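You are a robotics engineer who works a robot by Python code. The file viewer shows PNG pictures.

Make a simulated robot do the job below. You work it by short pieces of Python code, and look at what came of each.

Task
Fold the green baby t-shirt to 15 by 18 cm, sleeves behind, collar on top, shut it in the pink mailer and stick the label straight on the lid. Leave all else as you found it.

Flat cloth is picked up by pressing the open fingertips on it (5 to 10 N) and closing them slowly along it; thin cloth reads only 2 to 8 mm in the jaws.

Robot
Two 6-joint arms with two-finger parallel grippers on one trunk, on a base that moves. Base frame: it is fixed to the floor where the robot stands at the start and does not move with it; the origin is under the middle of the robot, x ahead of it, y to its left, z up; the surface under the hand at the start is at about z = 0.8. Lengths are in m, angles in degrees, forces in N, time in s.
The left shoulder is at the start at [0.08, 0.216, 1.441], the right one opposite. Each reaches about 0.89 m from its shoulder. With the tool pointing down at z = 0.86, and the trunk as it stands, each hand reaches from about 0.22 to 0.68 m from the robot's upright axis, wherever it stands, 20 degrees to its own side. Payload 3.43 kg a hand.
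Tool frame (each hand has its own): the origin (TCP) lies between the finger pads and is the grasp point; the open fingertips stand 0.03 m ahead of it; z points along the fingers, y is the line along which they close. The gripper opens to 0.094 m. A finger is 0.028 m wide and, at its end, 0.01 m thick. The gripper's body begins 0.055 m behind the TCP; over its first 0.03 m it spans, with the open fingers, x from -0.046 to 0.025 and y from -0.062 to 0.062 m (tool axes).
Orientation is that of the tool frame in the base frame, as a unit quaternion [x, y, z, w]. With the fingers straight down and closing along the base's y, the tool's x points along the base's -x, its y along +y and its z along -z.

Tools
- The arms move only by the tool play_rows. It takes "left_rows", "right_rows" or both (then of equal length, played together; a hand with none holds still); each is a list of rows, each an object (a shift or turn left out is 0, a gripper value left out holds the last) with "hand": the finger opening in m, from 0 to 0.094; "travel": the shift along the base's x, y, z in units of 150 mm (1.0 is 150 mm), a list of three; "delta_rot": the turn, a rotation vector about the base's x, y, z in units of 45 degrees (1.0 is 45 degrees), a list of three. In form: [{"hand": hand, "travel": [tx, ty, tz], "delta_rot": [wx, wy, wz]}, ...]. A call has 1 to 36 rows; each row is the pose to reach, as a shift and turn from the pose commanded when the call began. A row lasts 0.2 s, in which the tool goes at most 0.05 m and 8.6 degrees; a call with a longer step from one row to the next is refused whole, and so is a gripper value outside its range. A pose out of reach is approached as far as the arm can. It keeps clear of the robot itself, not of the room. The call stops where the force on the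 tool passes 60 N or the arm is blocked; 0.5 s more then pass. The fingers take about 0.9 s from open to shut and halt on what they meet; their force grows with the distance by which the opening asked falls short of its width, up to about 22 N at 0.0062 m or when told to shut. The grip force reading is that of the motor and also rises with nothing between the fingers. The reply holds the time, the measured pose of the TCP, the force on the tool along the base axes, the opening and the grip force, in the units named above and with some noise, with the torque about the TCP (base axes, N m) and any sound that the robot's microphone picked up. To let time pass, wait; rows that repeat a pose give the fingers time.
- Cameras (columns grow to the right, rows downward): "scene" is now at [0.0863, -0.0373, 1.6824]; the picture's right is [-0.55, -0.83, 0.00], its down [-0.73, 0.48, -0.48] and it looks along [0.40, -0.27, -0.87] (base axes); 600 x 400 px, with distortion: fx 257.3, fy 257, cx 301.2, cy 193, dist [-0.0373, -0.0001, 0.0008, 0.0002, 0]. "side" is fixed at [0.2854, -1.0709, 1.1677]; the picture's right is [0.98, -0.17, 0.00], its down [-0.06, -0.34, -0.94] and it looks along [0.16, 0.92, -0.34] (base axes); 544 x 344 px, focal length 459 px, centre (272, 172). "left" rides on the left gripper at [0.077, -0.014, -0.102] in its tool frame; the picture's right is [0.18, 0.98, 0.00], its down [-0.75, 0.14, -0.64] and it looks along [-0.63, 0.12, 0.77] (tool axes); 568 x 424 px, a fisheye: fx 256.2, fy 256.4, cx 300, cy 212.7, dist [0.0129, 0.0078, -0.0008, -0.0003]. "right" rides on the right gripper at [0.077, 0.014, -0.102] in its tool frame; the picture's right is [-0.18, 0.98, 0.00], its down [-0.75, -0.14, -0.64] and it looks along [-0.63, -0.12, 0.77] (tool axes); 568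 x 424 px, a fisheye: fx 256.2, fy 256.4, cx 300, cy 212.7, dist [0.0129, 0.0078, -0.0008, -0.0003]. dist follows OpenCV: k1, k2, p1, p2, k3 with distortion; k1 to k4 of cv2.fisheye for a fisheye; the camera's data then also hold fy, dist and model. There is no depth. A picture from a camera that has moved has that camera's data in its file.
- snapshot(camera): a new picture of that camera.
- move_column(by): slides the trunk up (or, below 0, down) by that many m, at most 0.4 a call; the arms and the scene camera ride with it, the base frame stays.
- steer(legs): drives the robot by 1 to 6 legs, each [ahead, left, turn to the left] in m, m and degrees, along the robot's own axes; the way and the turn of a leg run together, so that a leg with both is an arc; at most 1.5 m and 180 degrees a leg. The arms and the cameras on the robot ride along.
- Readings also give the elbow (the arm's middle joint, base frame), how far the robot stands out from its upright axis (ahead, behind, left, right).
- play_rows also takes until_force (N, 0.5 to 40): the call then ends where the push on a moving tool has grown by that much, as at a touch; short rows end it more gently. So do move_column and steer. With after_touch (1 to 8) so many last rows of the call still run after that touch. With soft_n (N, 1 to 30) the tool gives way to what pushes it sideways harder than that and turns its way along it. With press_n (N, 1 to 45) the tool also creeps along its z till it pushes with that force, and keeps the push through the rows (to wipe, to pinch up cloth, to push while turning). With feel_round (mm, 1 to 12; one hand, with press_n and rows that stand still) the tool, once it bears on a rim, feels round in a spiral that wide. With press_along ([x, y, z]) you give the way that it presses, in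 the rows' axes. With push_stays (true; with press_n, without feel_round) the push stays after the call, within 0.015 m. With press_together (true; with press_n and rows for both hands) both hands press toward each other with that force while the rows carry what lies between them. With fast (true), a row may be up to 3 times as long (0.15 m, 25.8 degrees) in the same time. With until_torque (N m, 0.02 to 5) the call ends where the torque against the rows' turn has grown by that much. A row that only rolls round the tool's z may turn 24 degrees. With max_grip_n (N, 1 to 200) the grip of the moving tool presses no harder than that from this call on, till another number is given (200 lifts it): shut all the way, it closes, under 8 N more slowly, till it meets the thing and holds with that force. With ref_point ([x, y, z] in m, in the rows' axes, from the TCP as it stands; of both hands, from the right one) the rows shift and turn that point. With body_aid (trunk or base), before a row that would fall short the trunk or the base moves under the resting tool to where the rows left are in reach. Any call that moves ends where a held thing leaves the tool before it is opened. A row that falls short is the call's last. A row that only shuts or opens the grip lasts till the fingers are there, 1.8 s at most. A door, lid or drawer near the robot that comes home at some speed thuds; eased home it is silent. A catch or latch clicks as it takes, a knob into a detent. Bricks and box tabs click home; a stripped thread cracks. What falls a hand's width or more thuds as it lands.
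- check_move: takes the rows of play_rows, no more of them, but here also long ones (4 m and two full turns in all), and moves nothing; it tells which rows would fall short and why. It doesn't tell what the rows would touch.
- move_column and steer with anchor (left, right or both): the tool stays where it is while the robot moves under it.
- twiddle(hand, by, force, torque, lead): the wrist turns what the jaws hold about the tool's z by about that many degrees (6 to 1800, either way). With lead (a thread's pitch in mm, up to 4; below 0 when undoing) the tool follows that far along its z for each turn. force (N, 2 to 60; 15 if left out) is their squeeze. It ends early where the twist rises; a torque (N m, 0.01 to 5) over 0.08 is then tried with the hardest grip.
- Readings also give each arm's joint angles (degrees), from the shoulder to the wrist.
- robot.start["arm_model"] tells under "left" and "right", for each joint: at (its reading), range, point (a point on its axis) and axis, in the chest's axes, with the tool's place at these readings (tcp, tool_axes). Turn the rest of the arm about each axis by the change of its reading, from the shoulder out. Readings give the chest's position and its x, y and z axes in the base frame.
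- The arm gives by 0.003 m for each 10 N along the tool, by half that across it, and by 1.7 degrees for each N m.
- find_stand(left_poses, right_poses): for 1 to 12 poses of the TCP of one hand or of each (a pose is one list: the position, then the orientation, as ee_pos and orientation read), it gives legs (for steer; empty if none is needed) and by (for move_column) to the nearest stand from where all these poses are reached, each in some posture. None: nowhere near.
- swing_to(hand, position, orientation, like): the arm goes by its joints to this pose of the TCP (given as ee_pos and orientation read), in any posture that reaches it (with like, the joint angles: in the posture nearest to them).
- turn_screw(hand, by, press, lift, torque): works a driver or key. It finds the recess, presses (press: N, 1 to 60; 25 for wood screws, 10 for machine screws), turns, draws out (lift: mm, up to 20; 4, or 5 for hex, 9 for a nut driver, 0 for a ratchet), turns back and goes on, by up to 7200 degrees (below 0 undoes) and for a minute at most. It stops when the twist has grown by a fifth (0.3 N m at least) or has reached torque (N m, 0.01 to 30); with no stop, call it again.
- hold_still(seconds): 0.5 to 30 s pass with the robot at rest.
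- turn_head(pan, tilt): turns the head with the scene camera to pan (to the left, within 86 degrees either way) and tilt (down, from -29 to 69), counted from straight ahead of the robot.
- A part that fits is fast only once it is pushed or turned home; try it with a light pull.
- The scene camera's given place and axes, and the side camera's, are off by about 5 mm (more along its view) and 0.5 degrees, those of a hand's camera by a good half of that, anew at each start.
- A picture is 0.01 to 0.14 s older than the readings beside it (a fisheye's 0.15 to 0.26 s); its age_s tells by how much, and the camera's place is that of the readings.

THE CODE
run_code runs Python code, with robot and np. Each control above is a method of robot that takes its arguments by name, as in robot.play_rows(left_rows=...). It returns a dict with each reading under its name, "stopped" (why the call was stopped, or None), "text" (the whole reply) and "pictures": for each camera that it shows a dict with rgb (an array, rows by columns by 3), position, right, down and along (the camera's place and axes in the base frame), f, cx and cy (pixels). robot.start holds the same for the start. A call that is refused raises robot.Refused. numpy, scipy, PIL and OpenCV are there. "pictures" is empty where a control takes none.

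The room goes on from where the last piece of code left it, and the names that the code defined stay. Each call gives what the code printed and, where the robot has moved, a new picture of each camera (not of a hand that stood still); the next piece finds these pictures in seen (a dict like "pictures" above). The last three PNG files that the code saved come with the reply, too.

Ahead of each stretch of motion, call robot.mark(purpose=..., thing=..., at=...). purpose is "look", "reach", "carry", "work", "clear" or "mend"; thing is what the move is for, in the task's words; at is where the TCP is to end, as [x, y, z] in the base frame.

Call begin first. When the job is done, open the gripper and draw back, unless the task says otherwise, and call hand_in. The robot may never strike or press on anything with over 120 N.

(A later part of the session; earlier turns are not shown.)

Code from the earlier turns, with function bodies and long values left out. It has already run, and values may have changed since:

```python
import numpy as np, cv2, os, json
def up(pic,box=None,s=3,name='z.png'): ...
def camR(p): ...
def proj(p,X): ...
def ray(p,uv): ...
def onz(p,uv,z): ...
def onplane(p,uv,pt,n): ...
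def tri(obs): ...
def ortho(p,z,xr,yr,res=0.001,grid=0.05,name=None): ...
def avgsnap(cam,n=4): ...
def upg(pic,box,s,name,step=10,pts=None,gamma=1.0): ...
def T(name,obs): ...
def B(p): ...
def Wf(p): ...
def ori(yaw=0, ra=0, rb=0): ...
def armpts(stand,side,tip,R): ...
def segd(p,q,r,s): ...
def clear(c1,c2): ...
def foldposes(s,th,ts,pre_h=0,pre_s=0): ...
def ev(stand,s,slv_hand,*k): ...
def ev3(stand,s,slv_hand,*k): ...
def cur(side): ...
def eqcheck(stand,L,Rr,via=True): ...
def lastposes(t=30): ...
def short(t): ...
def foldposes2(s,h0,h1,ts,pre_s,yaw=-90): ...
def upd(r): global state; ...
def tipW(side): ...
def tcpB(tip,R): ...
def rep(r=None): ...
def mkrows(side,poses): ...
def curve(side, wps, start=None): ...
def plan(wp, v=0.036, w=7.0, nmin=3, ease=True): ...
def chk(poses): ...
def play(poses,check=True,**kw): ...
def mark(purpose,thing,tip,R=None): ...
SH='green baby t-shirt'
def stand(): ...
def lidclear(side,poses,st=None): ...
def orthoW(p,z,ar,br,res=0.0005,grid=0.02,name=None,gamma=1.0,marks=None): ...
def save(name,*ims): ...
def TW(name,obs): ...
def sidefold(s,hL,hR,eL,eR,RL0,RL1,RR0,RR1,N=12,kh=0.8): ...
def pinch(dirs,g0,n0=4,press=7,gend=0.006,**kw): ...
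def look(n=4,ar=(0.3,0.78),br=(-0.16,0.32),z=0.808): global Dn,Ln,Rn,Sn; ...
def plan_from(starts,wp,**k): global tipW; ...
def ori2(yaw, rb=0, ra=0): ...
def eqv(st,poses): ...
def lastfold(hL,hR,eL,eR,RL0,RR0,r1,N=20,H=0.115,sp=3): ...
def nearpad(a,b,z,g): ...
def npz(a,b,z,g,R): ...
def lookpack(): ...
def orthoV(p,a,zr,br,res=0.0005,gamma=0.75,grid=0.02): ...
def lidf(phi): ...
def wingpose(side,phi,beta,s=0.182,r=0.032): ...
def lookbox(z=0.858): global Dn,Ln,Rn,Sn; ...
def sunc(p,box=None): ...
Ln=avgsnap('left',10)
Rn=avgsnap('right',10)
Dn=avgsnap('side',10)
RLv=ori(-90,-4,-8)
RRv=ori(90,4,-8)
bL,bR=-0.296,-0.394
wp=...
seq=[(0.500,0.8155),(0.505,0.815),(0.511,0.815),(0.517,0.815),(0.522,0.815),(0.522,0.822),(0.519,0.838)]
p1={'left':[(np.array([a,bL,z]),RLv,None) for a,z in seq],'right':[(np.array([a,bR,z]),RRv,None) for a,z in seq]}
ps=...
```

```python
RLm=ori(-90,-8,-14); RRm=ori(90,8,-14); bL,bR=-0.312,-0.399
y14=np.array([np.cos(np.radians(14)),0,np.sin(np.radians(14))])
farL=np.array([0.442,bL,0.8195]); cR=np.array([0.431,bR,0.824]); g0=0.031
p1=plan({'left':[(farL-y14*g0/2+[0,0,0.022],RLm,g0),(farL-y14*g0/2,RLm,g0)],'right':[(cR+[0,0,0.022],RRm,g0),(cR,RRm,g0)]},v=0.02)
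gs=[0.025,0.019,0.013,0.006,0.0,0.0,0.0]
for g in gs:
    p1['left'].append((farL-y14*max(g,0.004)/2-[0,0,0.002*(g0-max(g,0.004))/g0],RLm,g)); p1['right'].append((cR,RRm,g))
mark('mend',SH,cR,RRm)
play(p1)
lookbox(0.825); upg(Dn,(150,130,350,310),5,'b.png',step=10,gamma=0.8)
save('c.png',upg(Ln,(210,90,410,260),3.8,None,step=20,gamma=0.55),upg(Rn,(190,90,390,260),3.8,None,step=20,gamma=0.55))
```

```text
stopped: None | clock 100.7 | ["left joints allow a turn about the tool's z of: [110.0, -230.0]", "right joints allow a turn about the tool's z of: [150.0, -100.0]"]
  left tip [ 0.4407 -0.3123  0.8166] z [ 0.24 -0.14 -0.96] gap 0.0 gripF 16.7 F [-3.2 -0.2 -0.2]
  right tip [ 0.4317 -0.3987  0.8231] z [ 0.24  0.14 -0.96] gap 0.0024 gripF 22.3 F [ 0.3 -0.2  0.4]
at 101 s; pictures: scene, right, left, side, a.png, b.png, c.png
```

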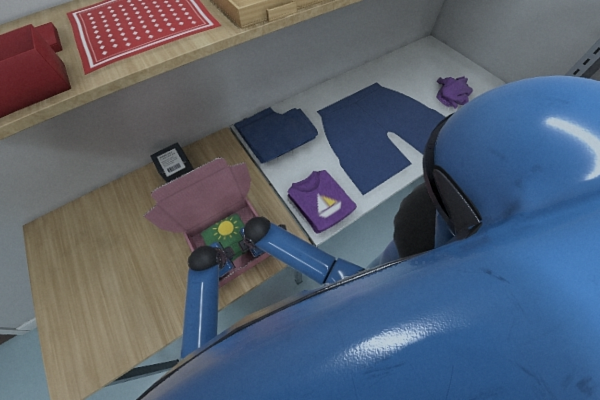

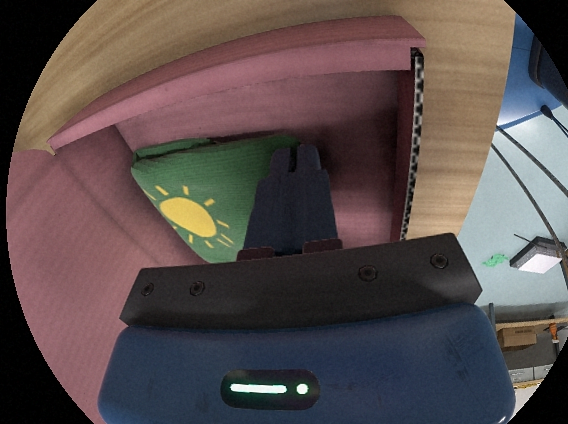

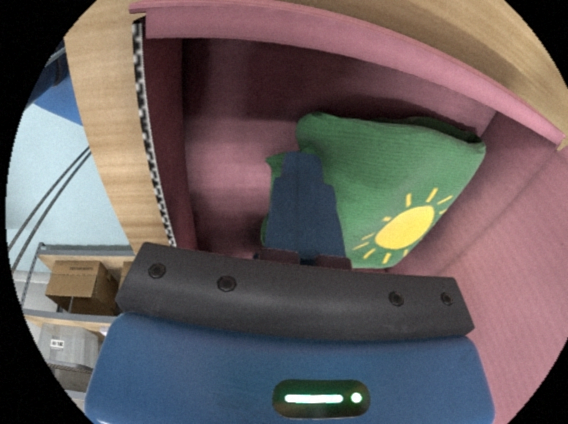

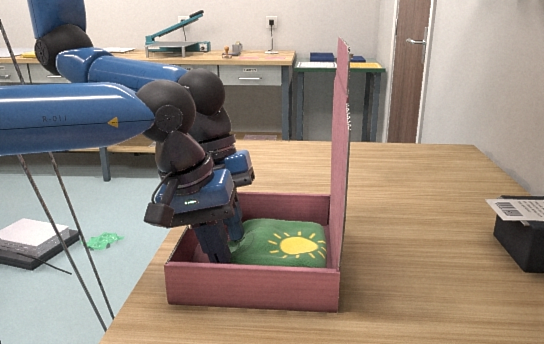

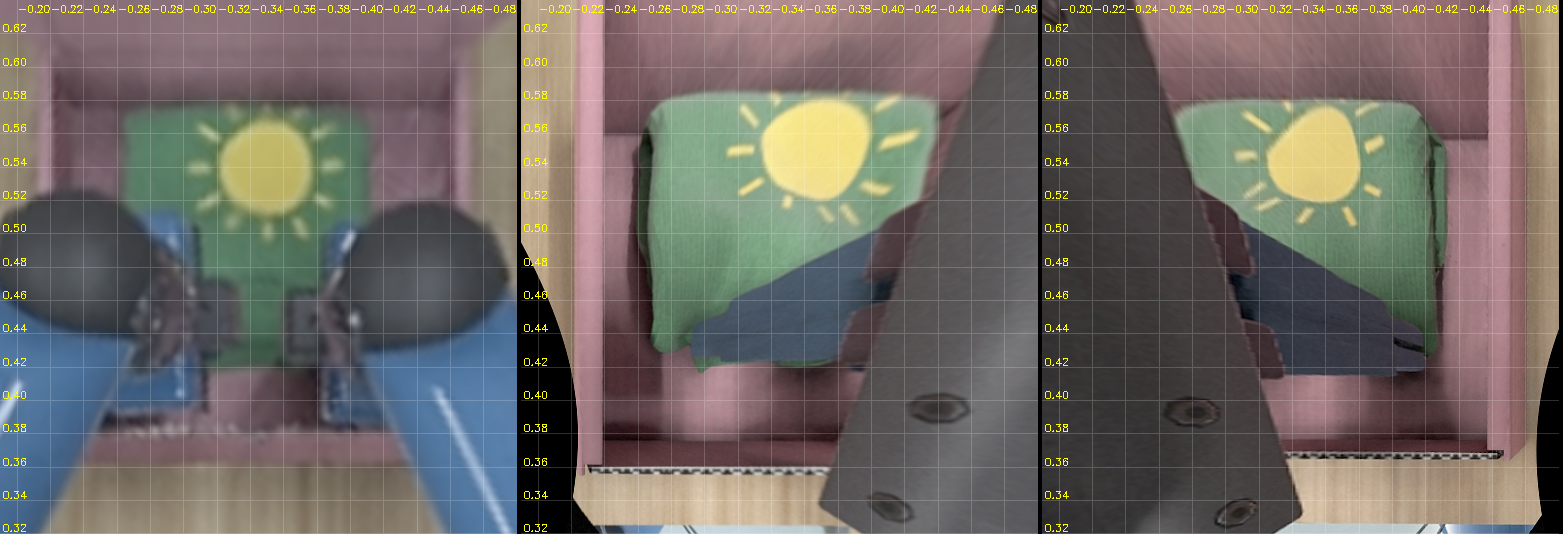

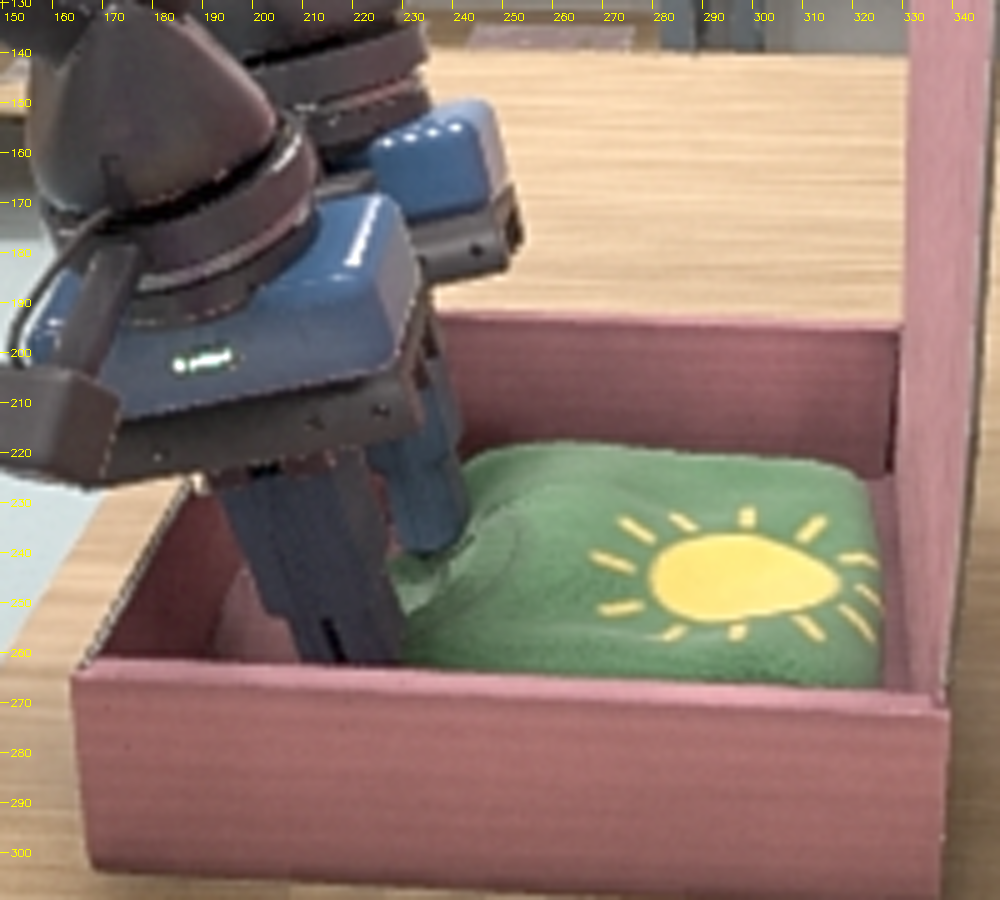

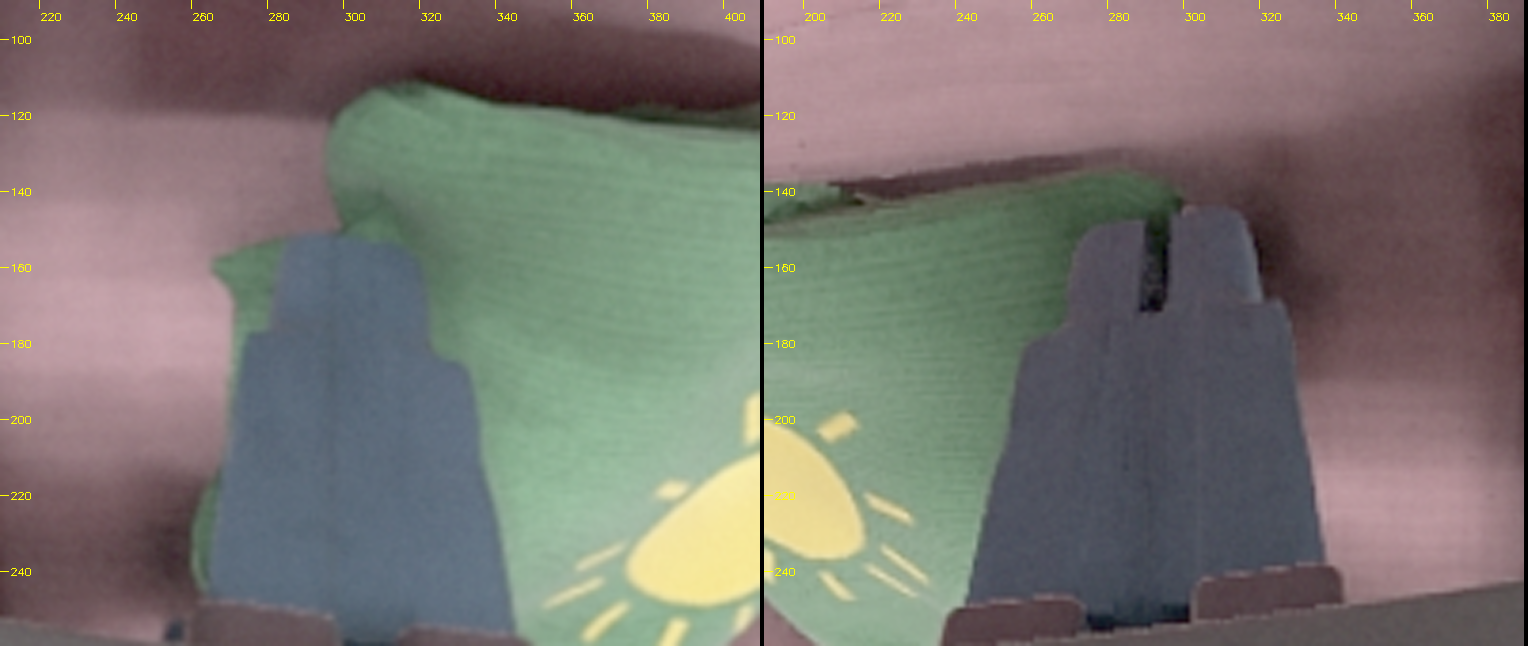

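```python
RLm2=ori(-90,-6,-14); bL=-0.306; g0=0.036
rows=[(np.array([0.441,-0.311,0.822]),RLm,0.012),(np.array([0.434,-0.308,0.823]),RLm2,0.026),(np.array([0.4255,bL,0.822]),RLm2,0.032),(np.array([0.4255,bL,0.822]),RLm2,g0)]
near=np.array([0.408,bL,0.8075]); rows+=[(near+y14*g0/2+[0,0,0.005],RLm2,g0),(near+y14*g0/2,RLm2,g0),(near+y14*g0/2,RLm2,g0)]
fa=near[0]+y14[0]*g0
for g in [0.031,0.026,0.021,0.016,0.011,0.005,0.0,0.0,0.0]:
    ge=max(g,0.004); rows.append((np.array([fa,bL,near[2]+max(ge,0.014)*y14[2]])-y14*ge/2,RLm2,g))
mark('mend',SH,rows[-1][0],RLm2)
play({'left':rows})
lookbox(0.825); upg(Dn,(150,130,350,310),5,'b.png',step=10,gamma=0.8)
save('c.png',upg(Ln,(210,90,410,260),3.8,None,step=20,gamma=0.55),upg(Rn,(190,90,390,260),3.8,None,step=20,gamma=0.55))
```

```text
stopped: None | clock 104.9 | ["left joints allow a turn about the tool's z of: [110.0, -230.0]"]
  left tip [ 0.4405 -0.306   0.8107] z [ 0.24 -0.1  -0.97] gap 0.0 gripF 17.2 F [-3.3  0.4  0.1]
  right tip [ 0.4316 -0.3986  0.8232] z [ 0.24  0.14 -0.96] gap 0.0024 gripF 22.0 F [ 0.5 -0.2  0.5]
at 105 s; pictures: scene, left, side, a.png, b.png, c.png
```

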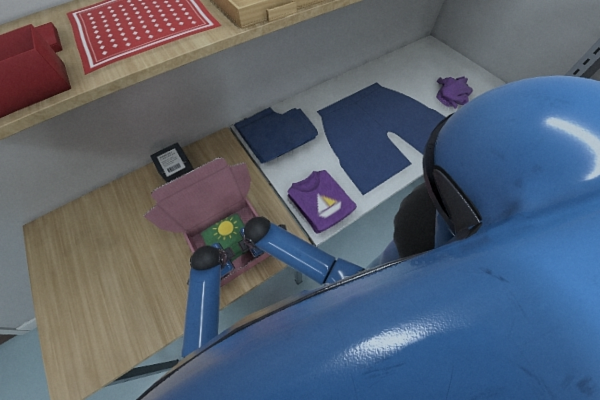

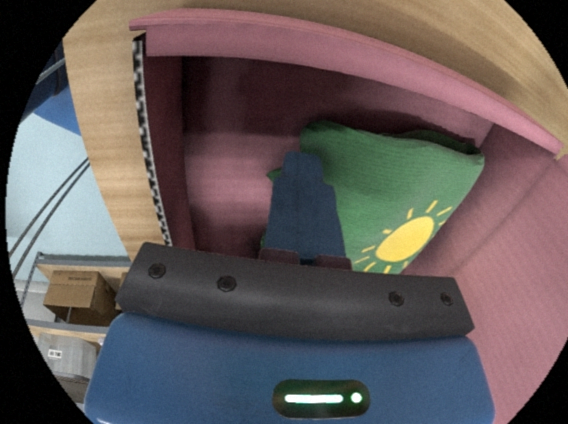

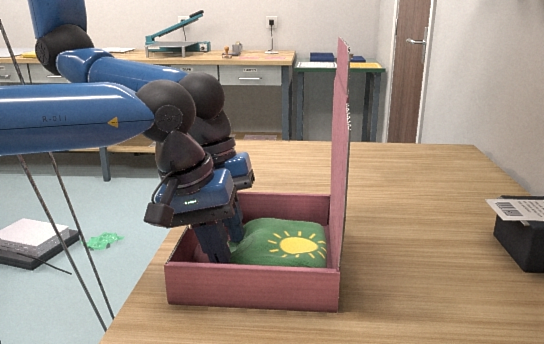

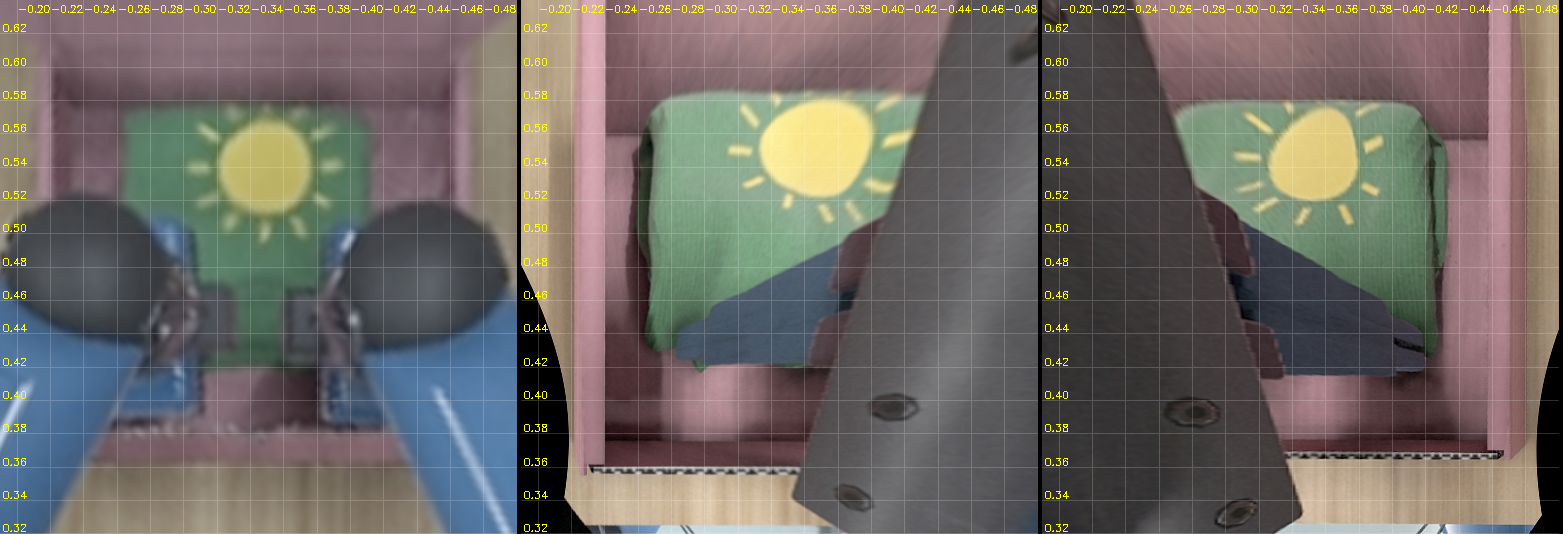

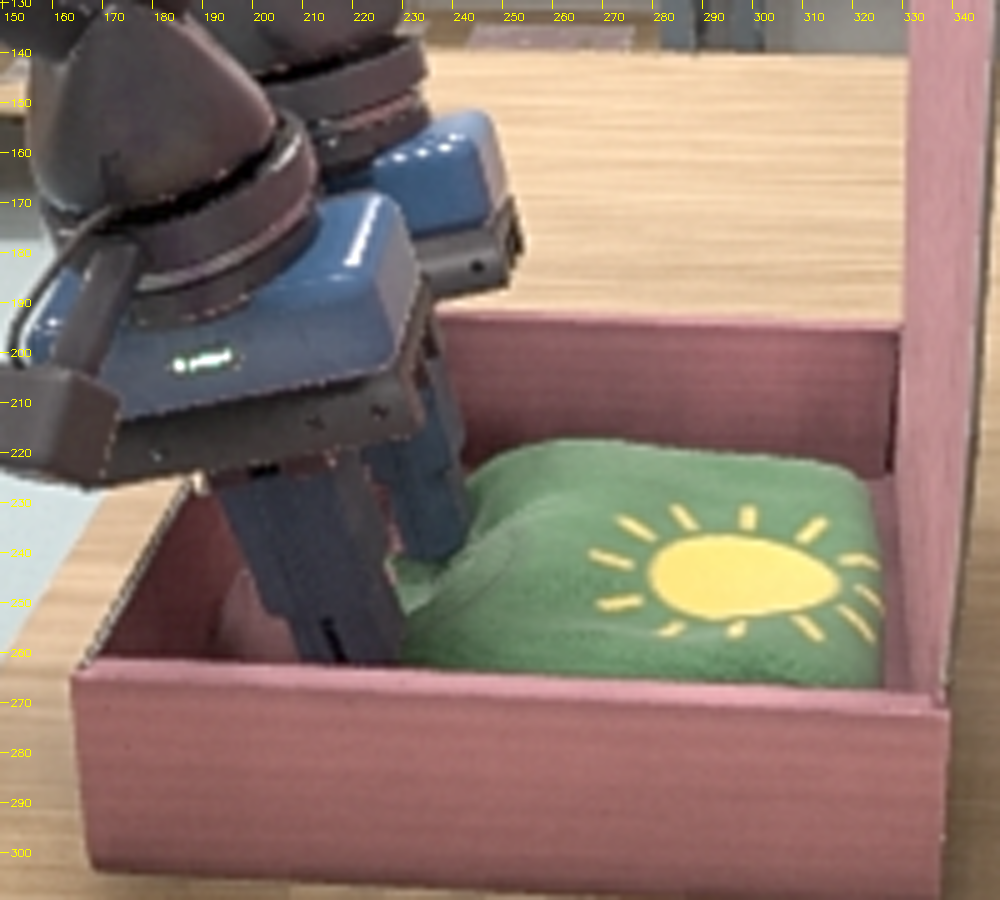

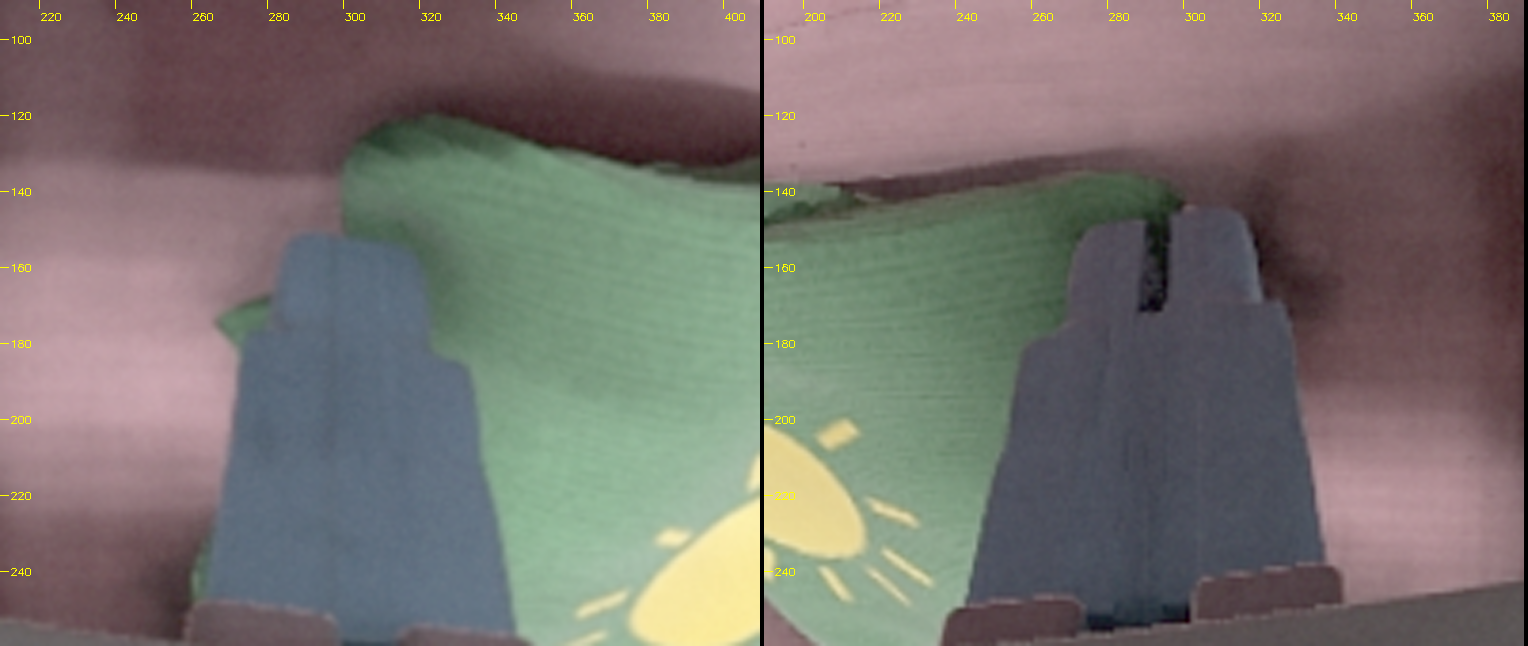

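```python
RLm3=ori(-90,-2,-6); bL=-0.298; g0=0.040
c=np.array([0.432,bL,0.811])
rows=[(np.array([0.441,-0.305,0.821]),RLm2,0.010),(np.array([0.437,-0.302,0.828]),ori(-90,-4,-10),0.026),(c+[0,0,0.016],RLm3,0.036),(c+[0,0,0.016],RLm3,g0),(c+[0,0,0.007],RLm3,g0),(c,RLm3,g0)]
mark('mend',SH,c+[0.017,0,-0.004],RLm3)
play({'left':rows})
r=pinch({'left':(1,0,0)},g0,n0=3,gend=0.006)
lookbox(0.825); upg(Dn,(150,130,350,310),5,'b.png',step=10,gamma=0.8)
save('c.png',upg(Ln,(210,90,410,260),3.8,None,step=20,gamma=0.55),upg(Rn,(190,90,390,260),3.8,None,step=20,gamma=0.55))
```

```text
stopped: None | clock 106.4 | ["left joints allow a turn about the tool's z of: [110.0, -230.0]"]
  left tip [ 0.4326 -0.2982  0.8121] z [ 0.11 -0.04 -0.99] gap 0.0395 gripF 0.2 F [0.4 0.7 2.6]
  right tip [ 0.4317 -0.3987  0.8231] z [ 0.24  0.14 -0.96] gap 0.0024 gripF 21.8 F [0.1 0.  0.2]
stopped: None | clock 109.5 | ["left joints allow a turn about the tool's z of: [100.0, -230.0]"]
  left tip [ 0.4487 -0.298   0.811 ] z [ 0.1  -0.04 -0.99] gap 0.0028 gripF 17.7 F [-3.3  1.3  7.2]
  right tip [ 0.4311 -0.3987  0.8234] z [ 0.24  0.14 -0.96] gap 0.0024 gripF 22.0 F [ 0.2 -0.5  0.2]
at 109 s; pictures: scene, left, side, a.png, b.png, c.png
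```

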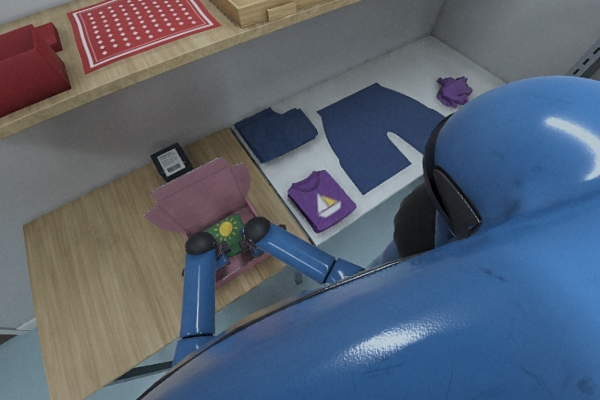

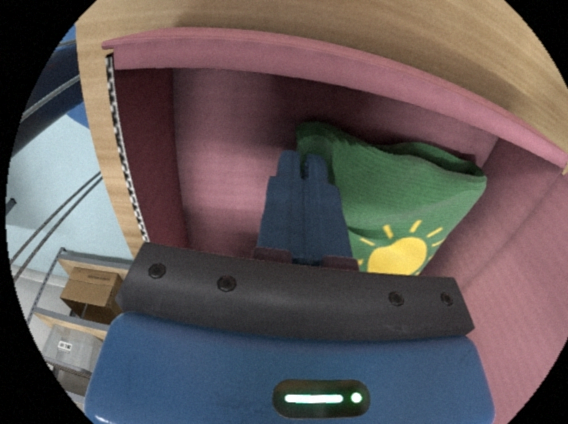

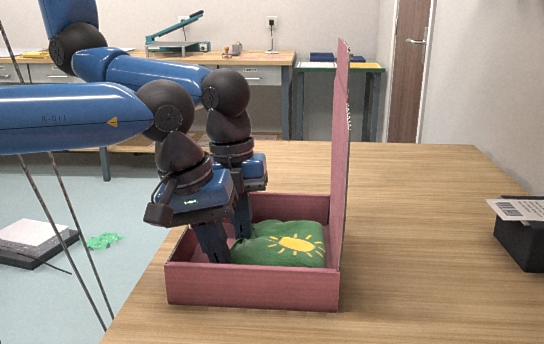

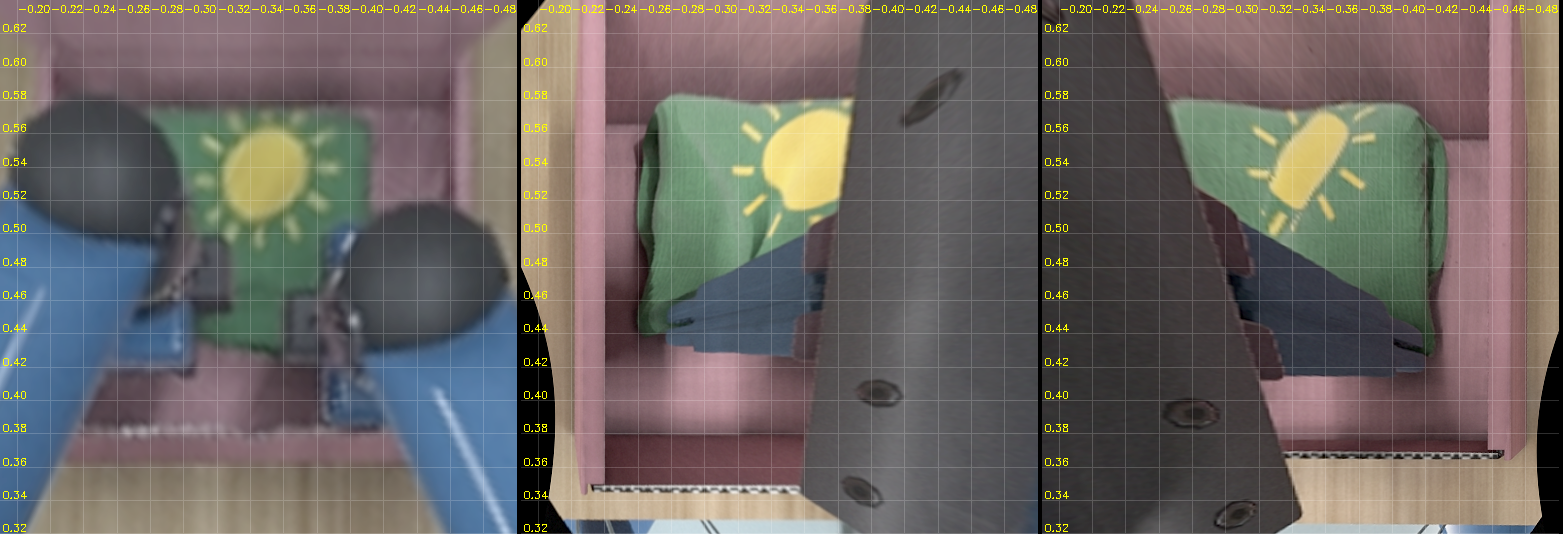

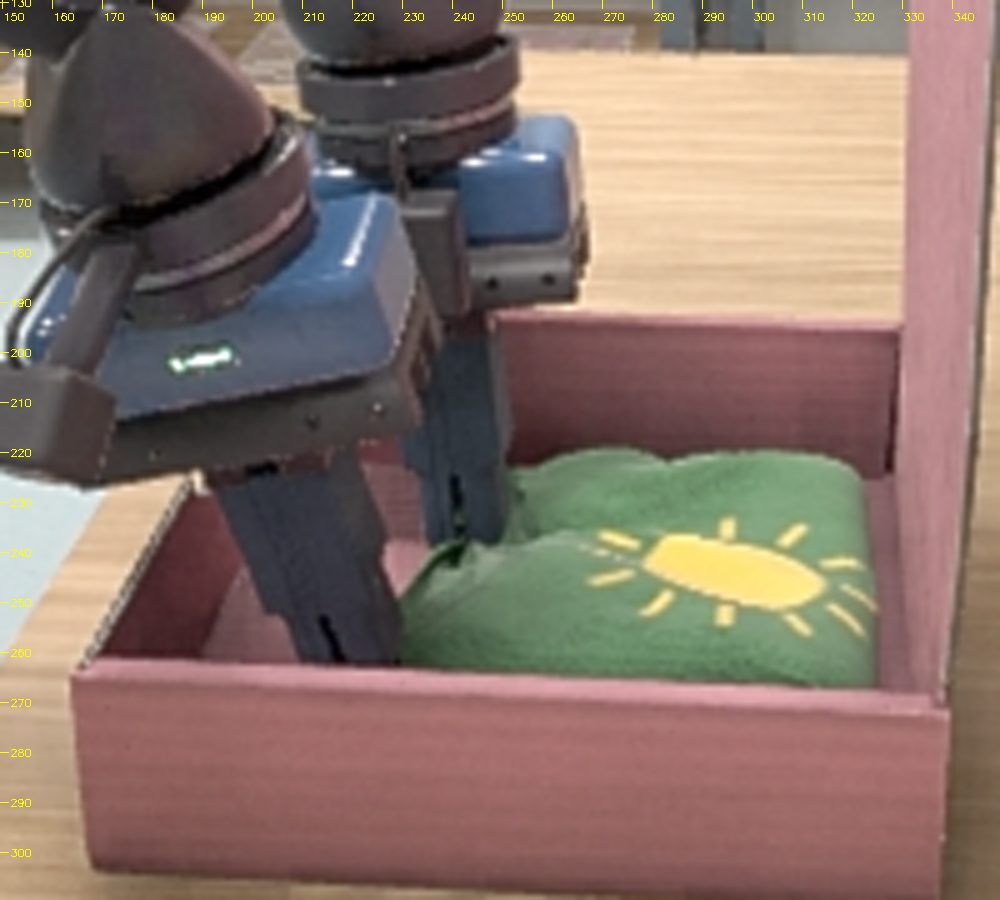

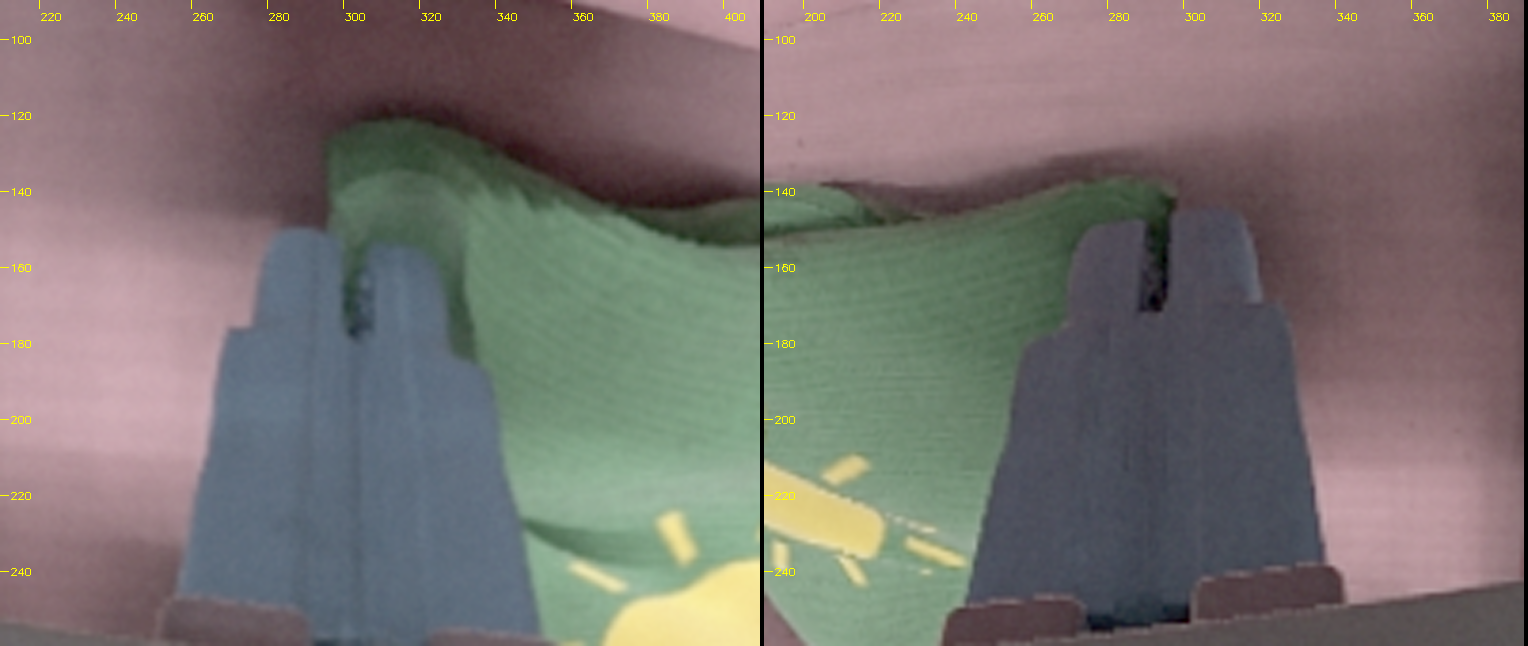

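```python
RL1=ori(-90,-6,-18); RR1=ori(90,6,-18); bL,bR=-0.301,-0.398
wp={'left':[((0.452,bL,0.855),ori(-90,-4,-12),None),((0.478,bL,0.898),RL1,None)],'right':[((0.440,bR,0.864),ori(90,7,-16),None),((0.468,bR,0.908),RR1,None)]}
mark('mend',SH,(0.468,bR,0.908),RR1)
play(plan(wp,v=0.016))
lookbox(0.812); upg(Dn,(150,130,350,310),5,'b.png',step=10,gamma=0.8)
save('c.png',upg(Ln,(210,60,430,260),3.5,None,step=20,gamma=0.55),upg(Rn,(170,60,390,260),3.5,None,step=20,gamma=0.55))
```

```text
stopped: None | clock 111.5 | ["left joints allow a turn about the tool's z of: [100.0, -230.0]", "right joints allow a turn about the tool's z of: [150.0, -100.0]"]
  left tip [ 0.4794 -0.3009  0.8963] z [ 0.3  -0.1  -0.95] gap 0.0024 gripF 17.1 F [-2.6 -0.4 -0.7]
  right tip [ 0.4683 -0.3983  0.9087] z [ 0.31  0.1  -0.95] gap 0.0024 gripF 22.3 F [ 0.3 -1.5 -0.9]
at 112 s; pictures: scene, right, left, side, a.png, b.png, c.png
```

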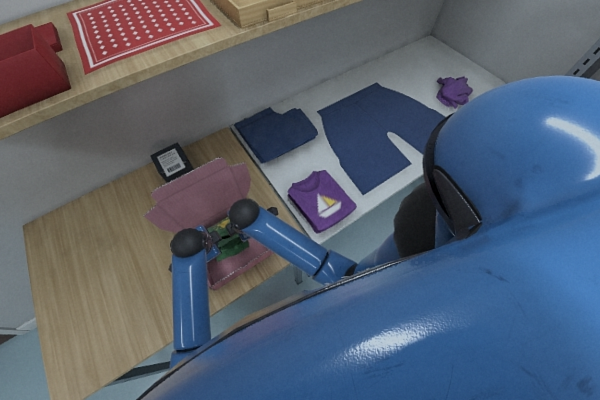

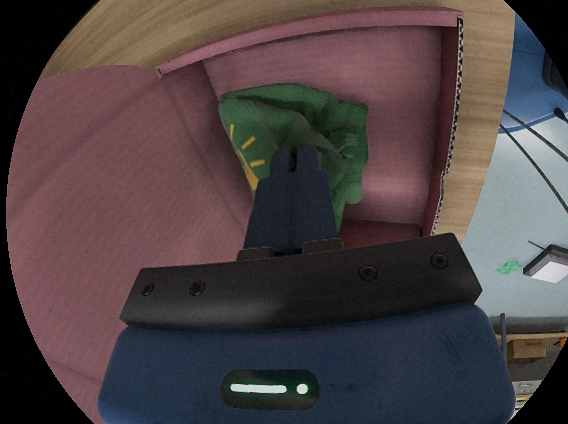

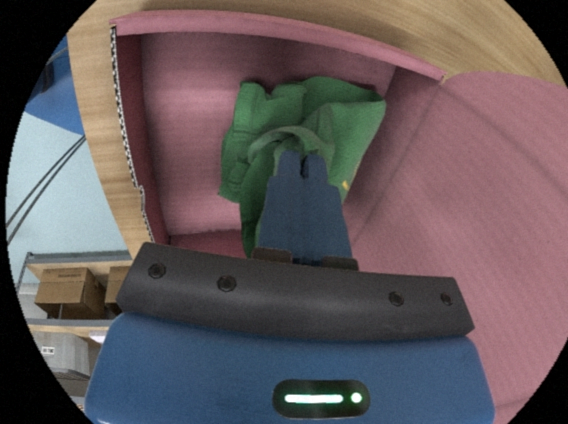

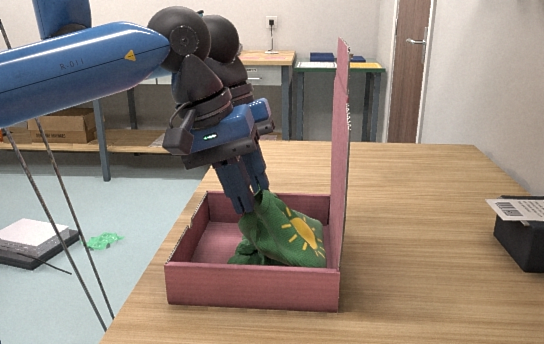

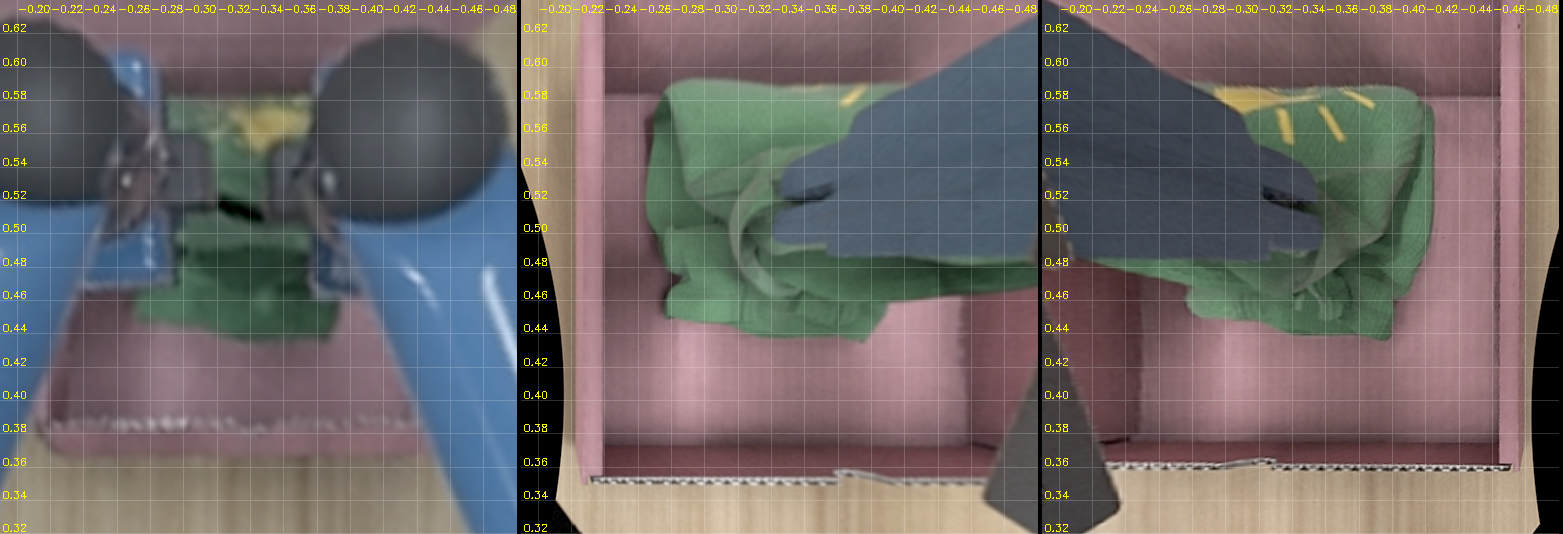

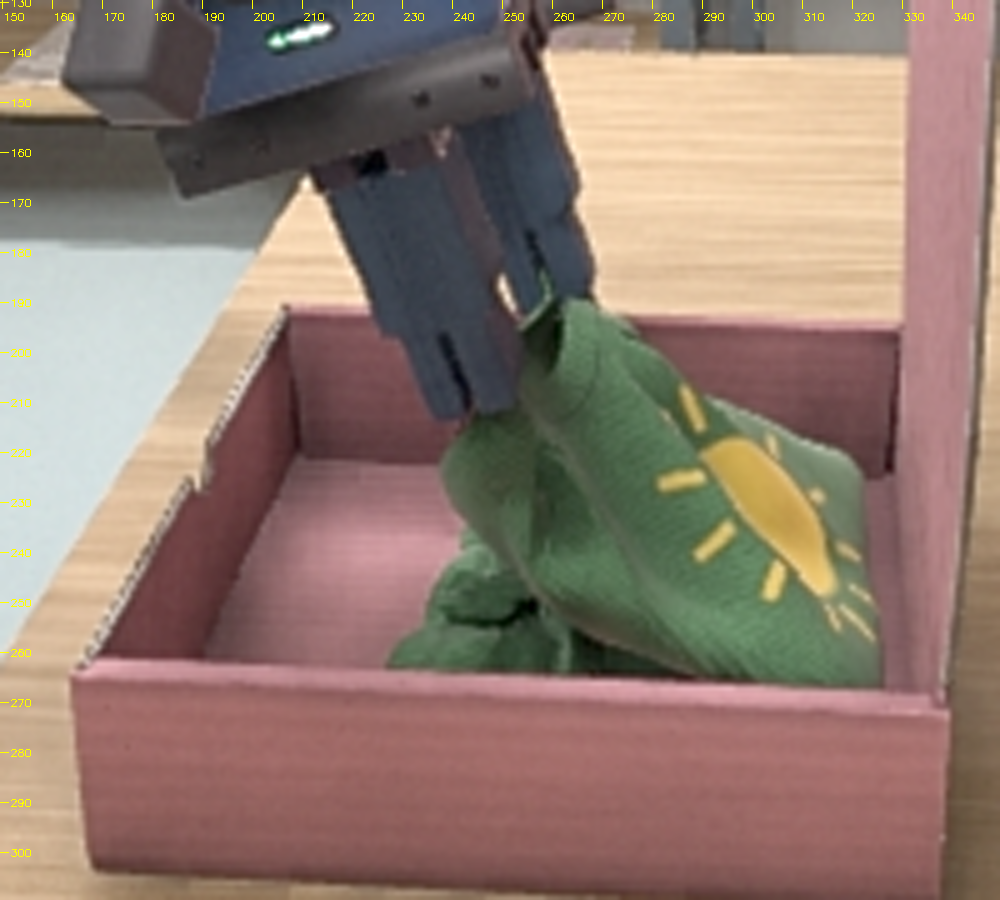

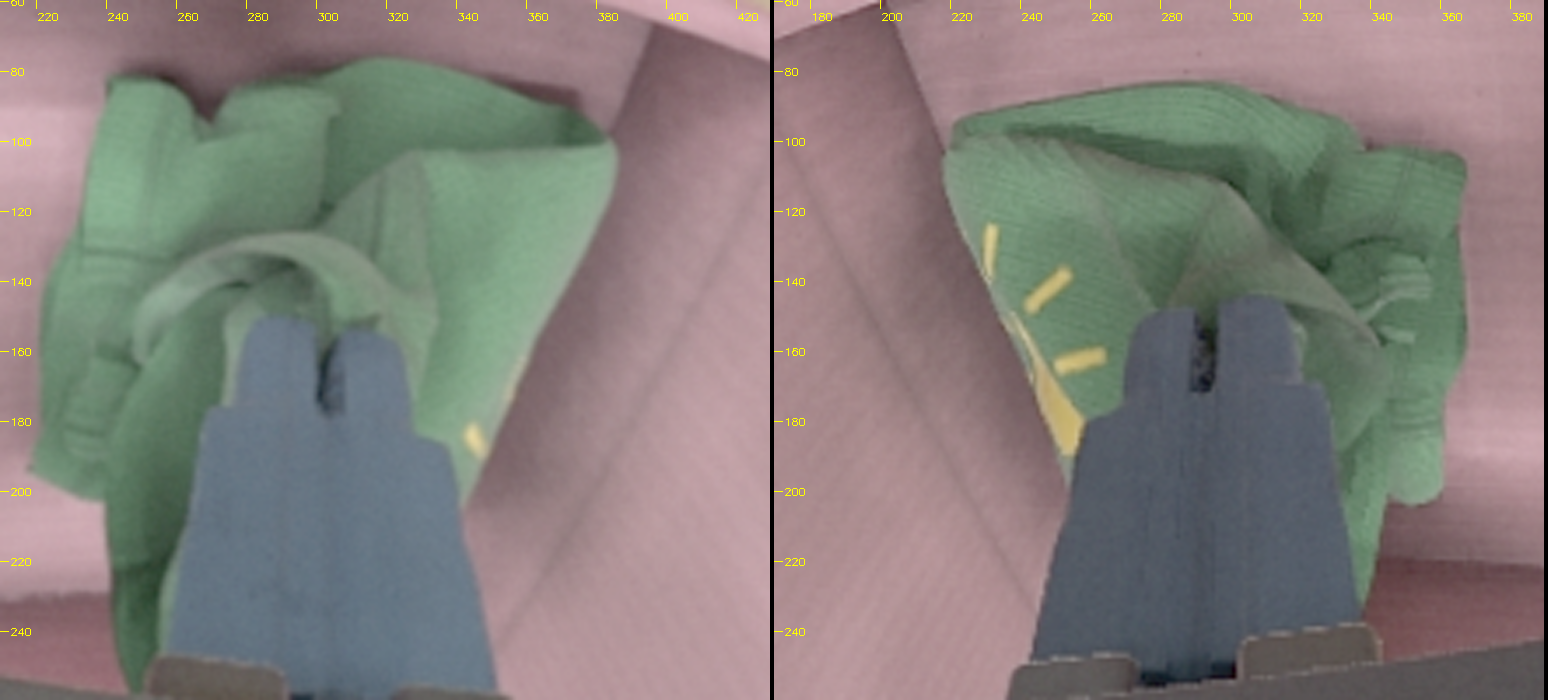

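```python
path=[(0.440,0.905,-15,0.002),(0.418,0.876,-10,0.003),(0.405,0.846,-6,0.003),(0.401,0.826,-4,0.003)]
wp={'left':[((a+0.010,bL+w,z-(0.008 if z>0.87 else 0.002)),ori(-90,-5,t),None) for a,z,t,w in path],'right':[((a,bR-w,z),ori(90,5,t),None) for a,z,t,w in path]}
mark('mend',SH,wp['right'][-1][0],ori(90,5,-4))
play(plan(wp,v=0.014))
lookbox(0.82); upg(Dn,(150,130,350,310),5,'b.png',step=10,gamma=0.8)
save('c.png',upg(Ln,(240,80,480,280),3.2,None,step=20,gamma=0.55),upg(Rn,(120,80,360,280),3.2,None,step=20,gamma=0.55))
```

```text
stopped: None | clock 114.0 | ["left joints allow a turn about the tool's z of: [100.0, -230.0]", "right joints allow a turn about the tool's z of: [230.0, -100.0]"]
  left tip [ 0.4103 -0.2978  0.8236] z [ 0.08 -0.09 -0.99] gap 0.0024 gripF 17.8 F [-1.  -0.5 -0.1]
  right tip [ 0.4009 -0.4003  0.8259] z [ 0.07  0.09 -0.99] gap 0.0024 gripF 21.3 F [ 0.2 -0.1  0.1]
at 114 s; pictures: scene, right, left, side, a.png, b.png, c.png
```

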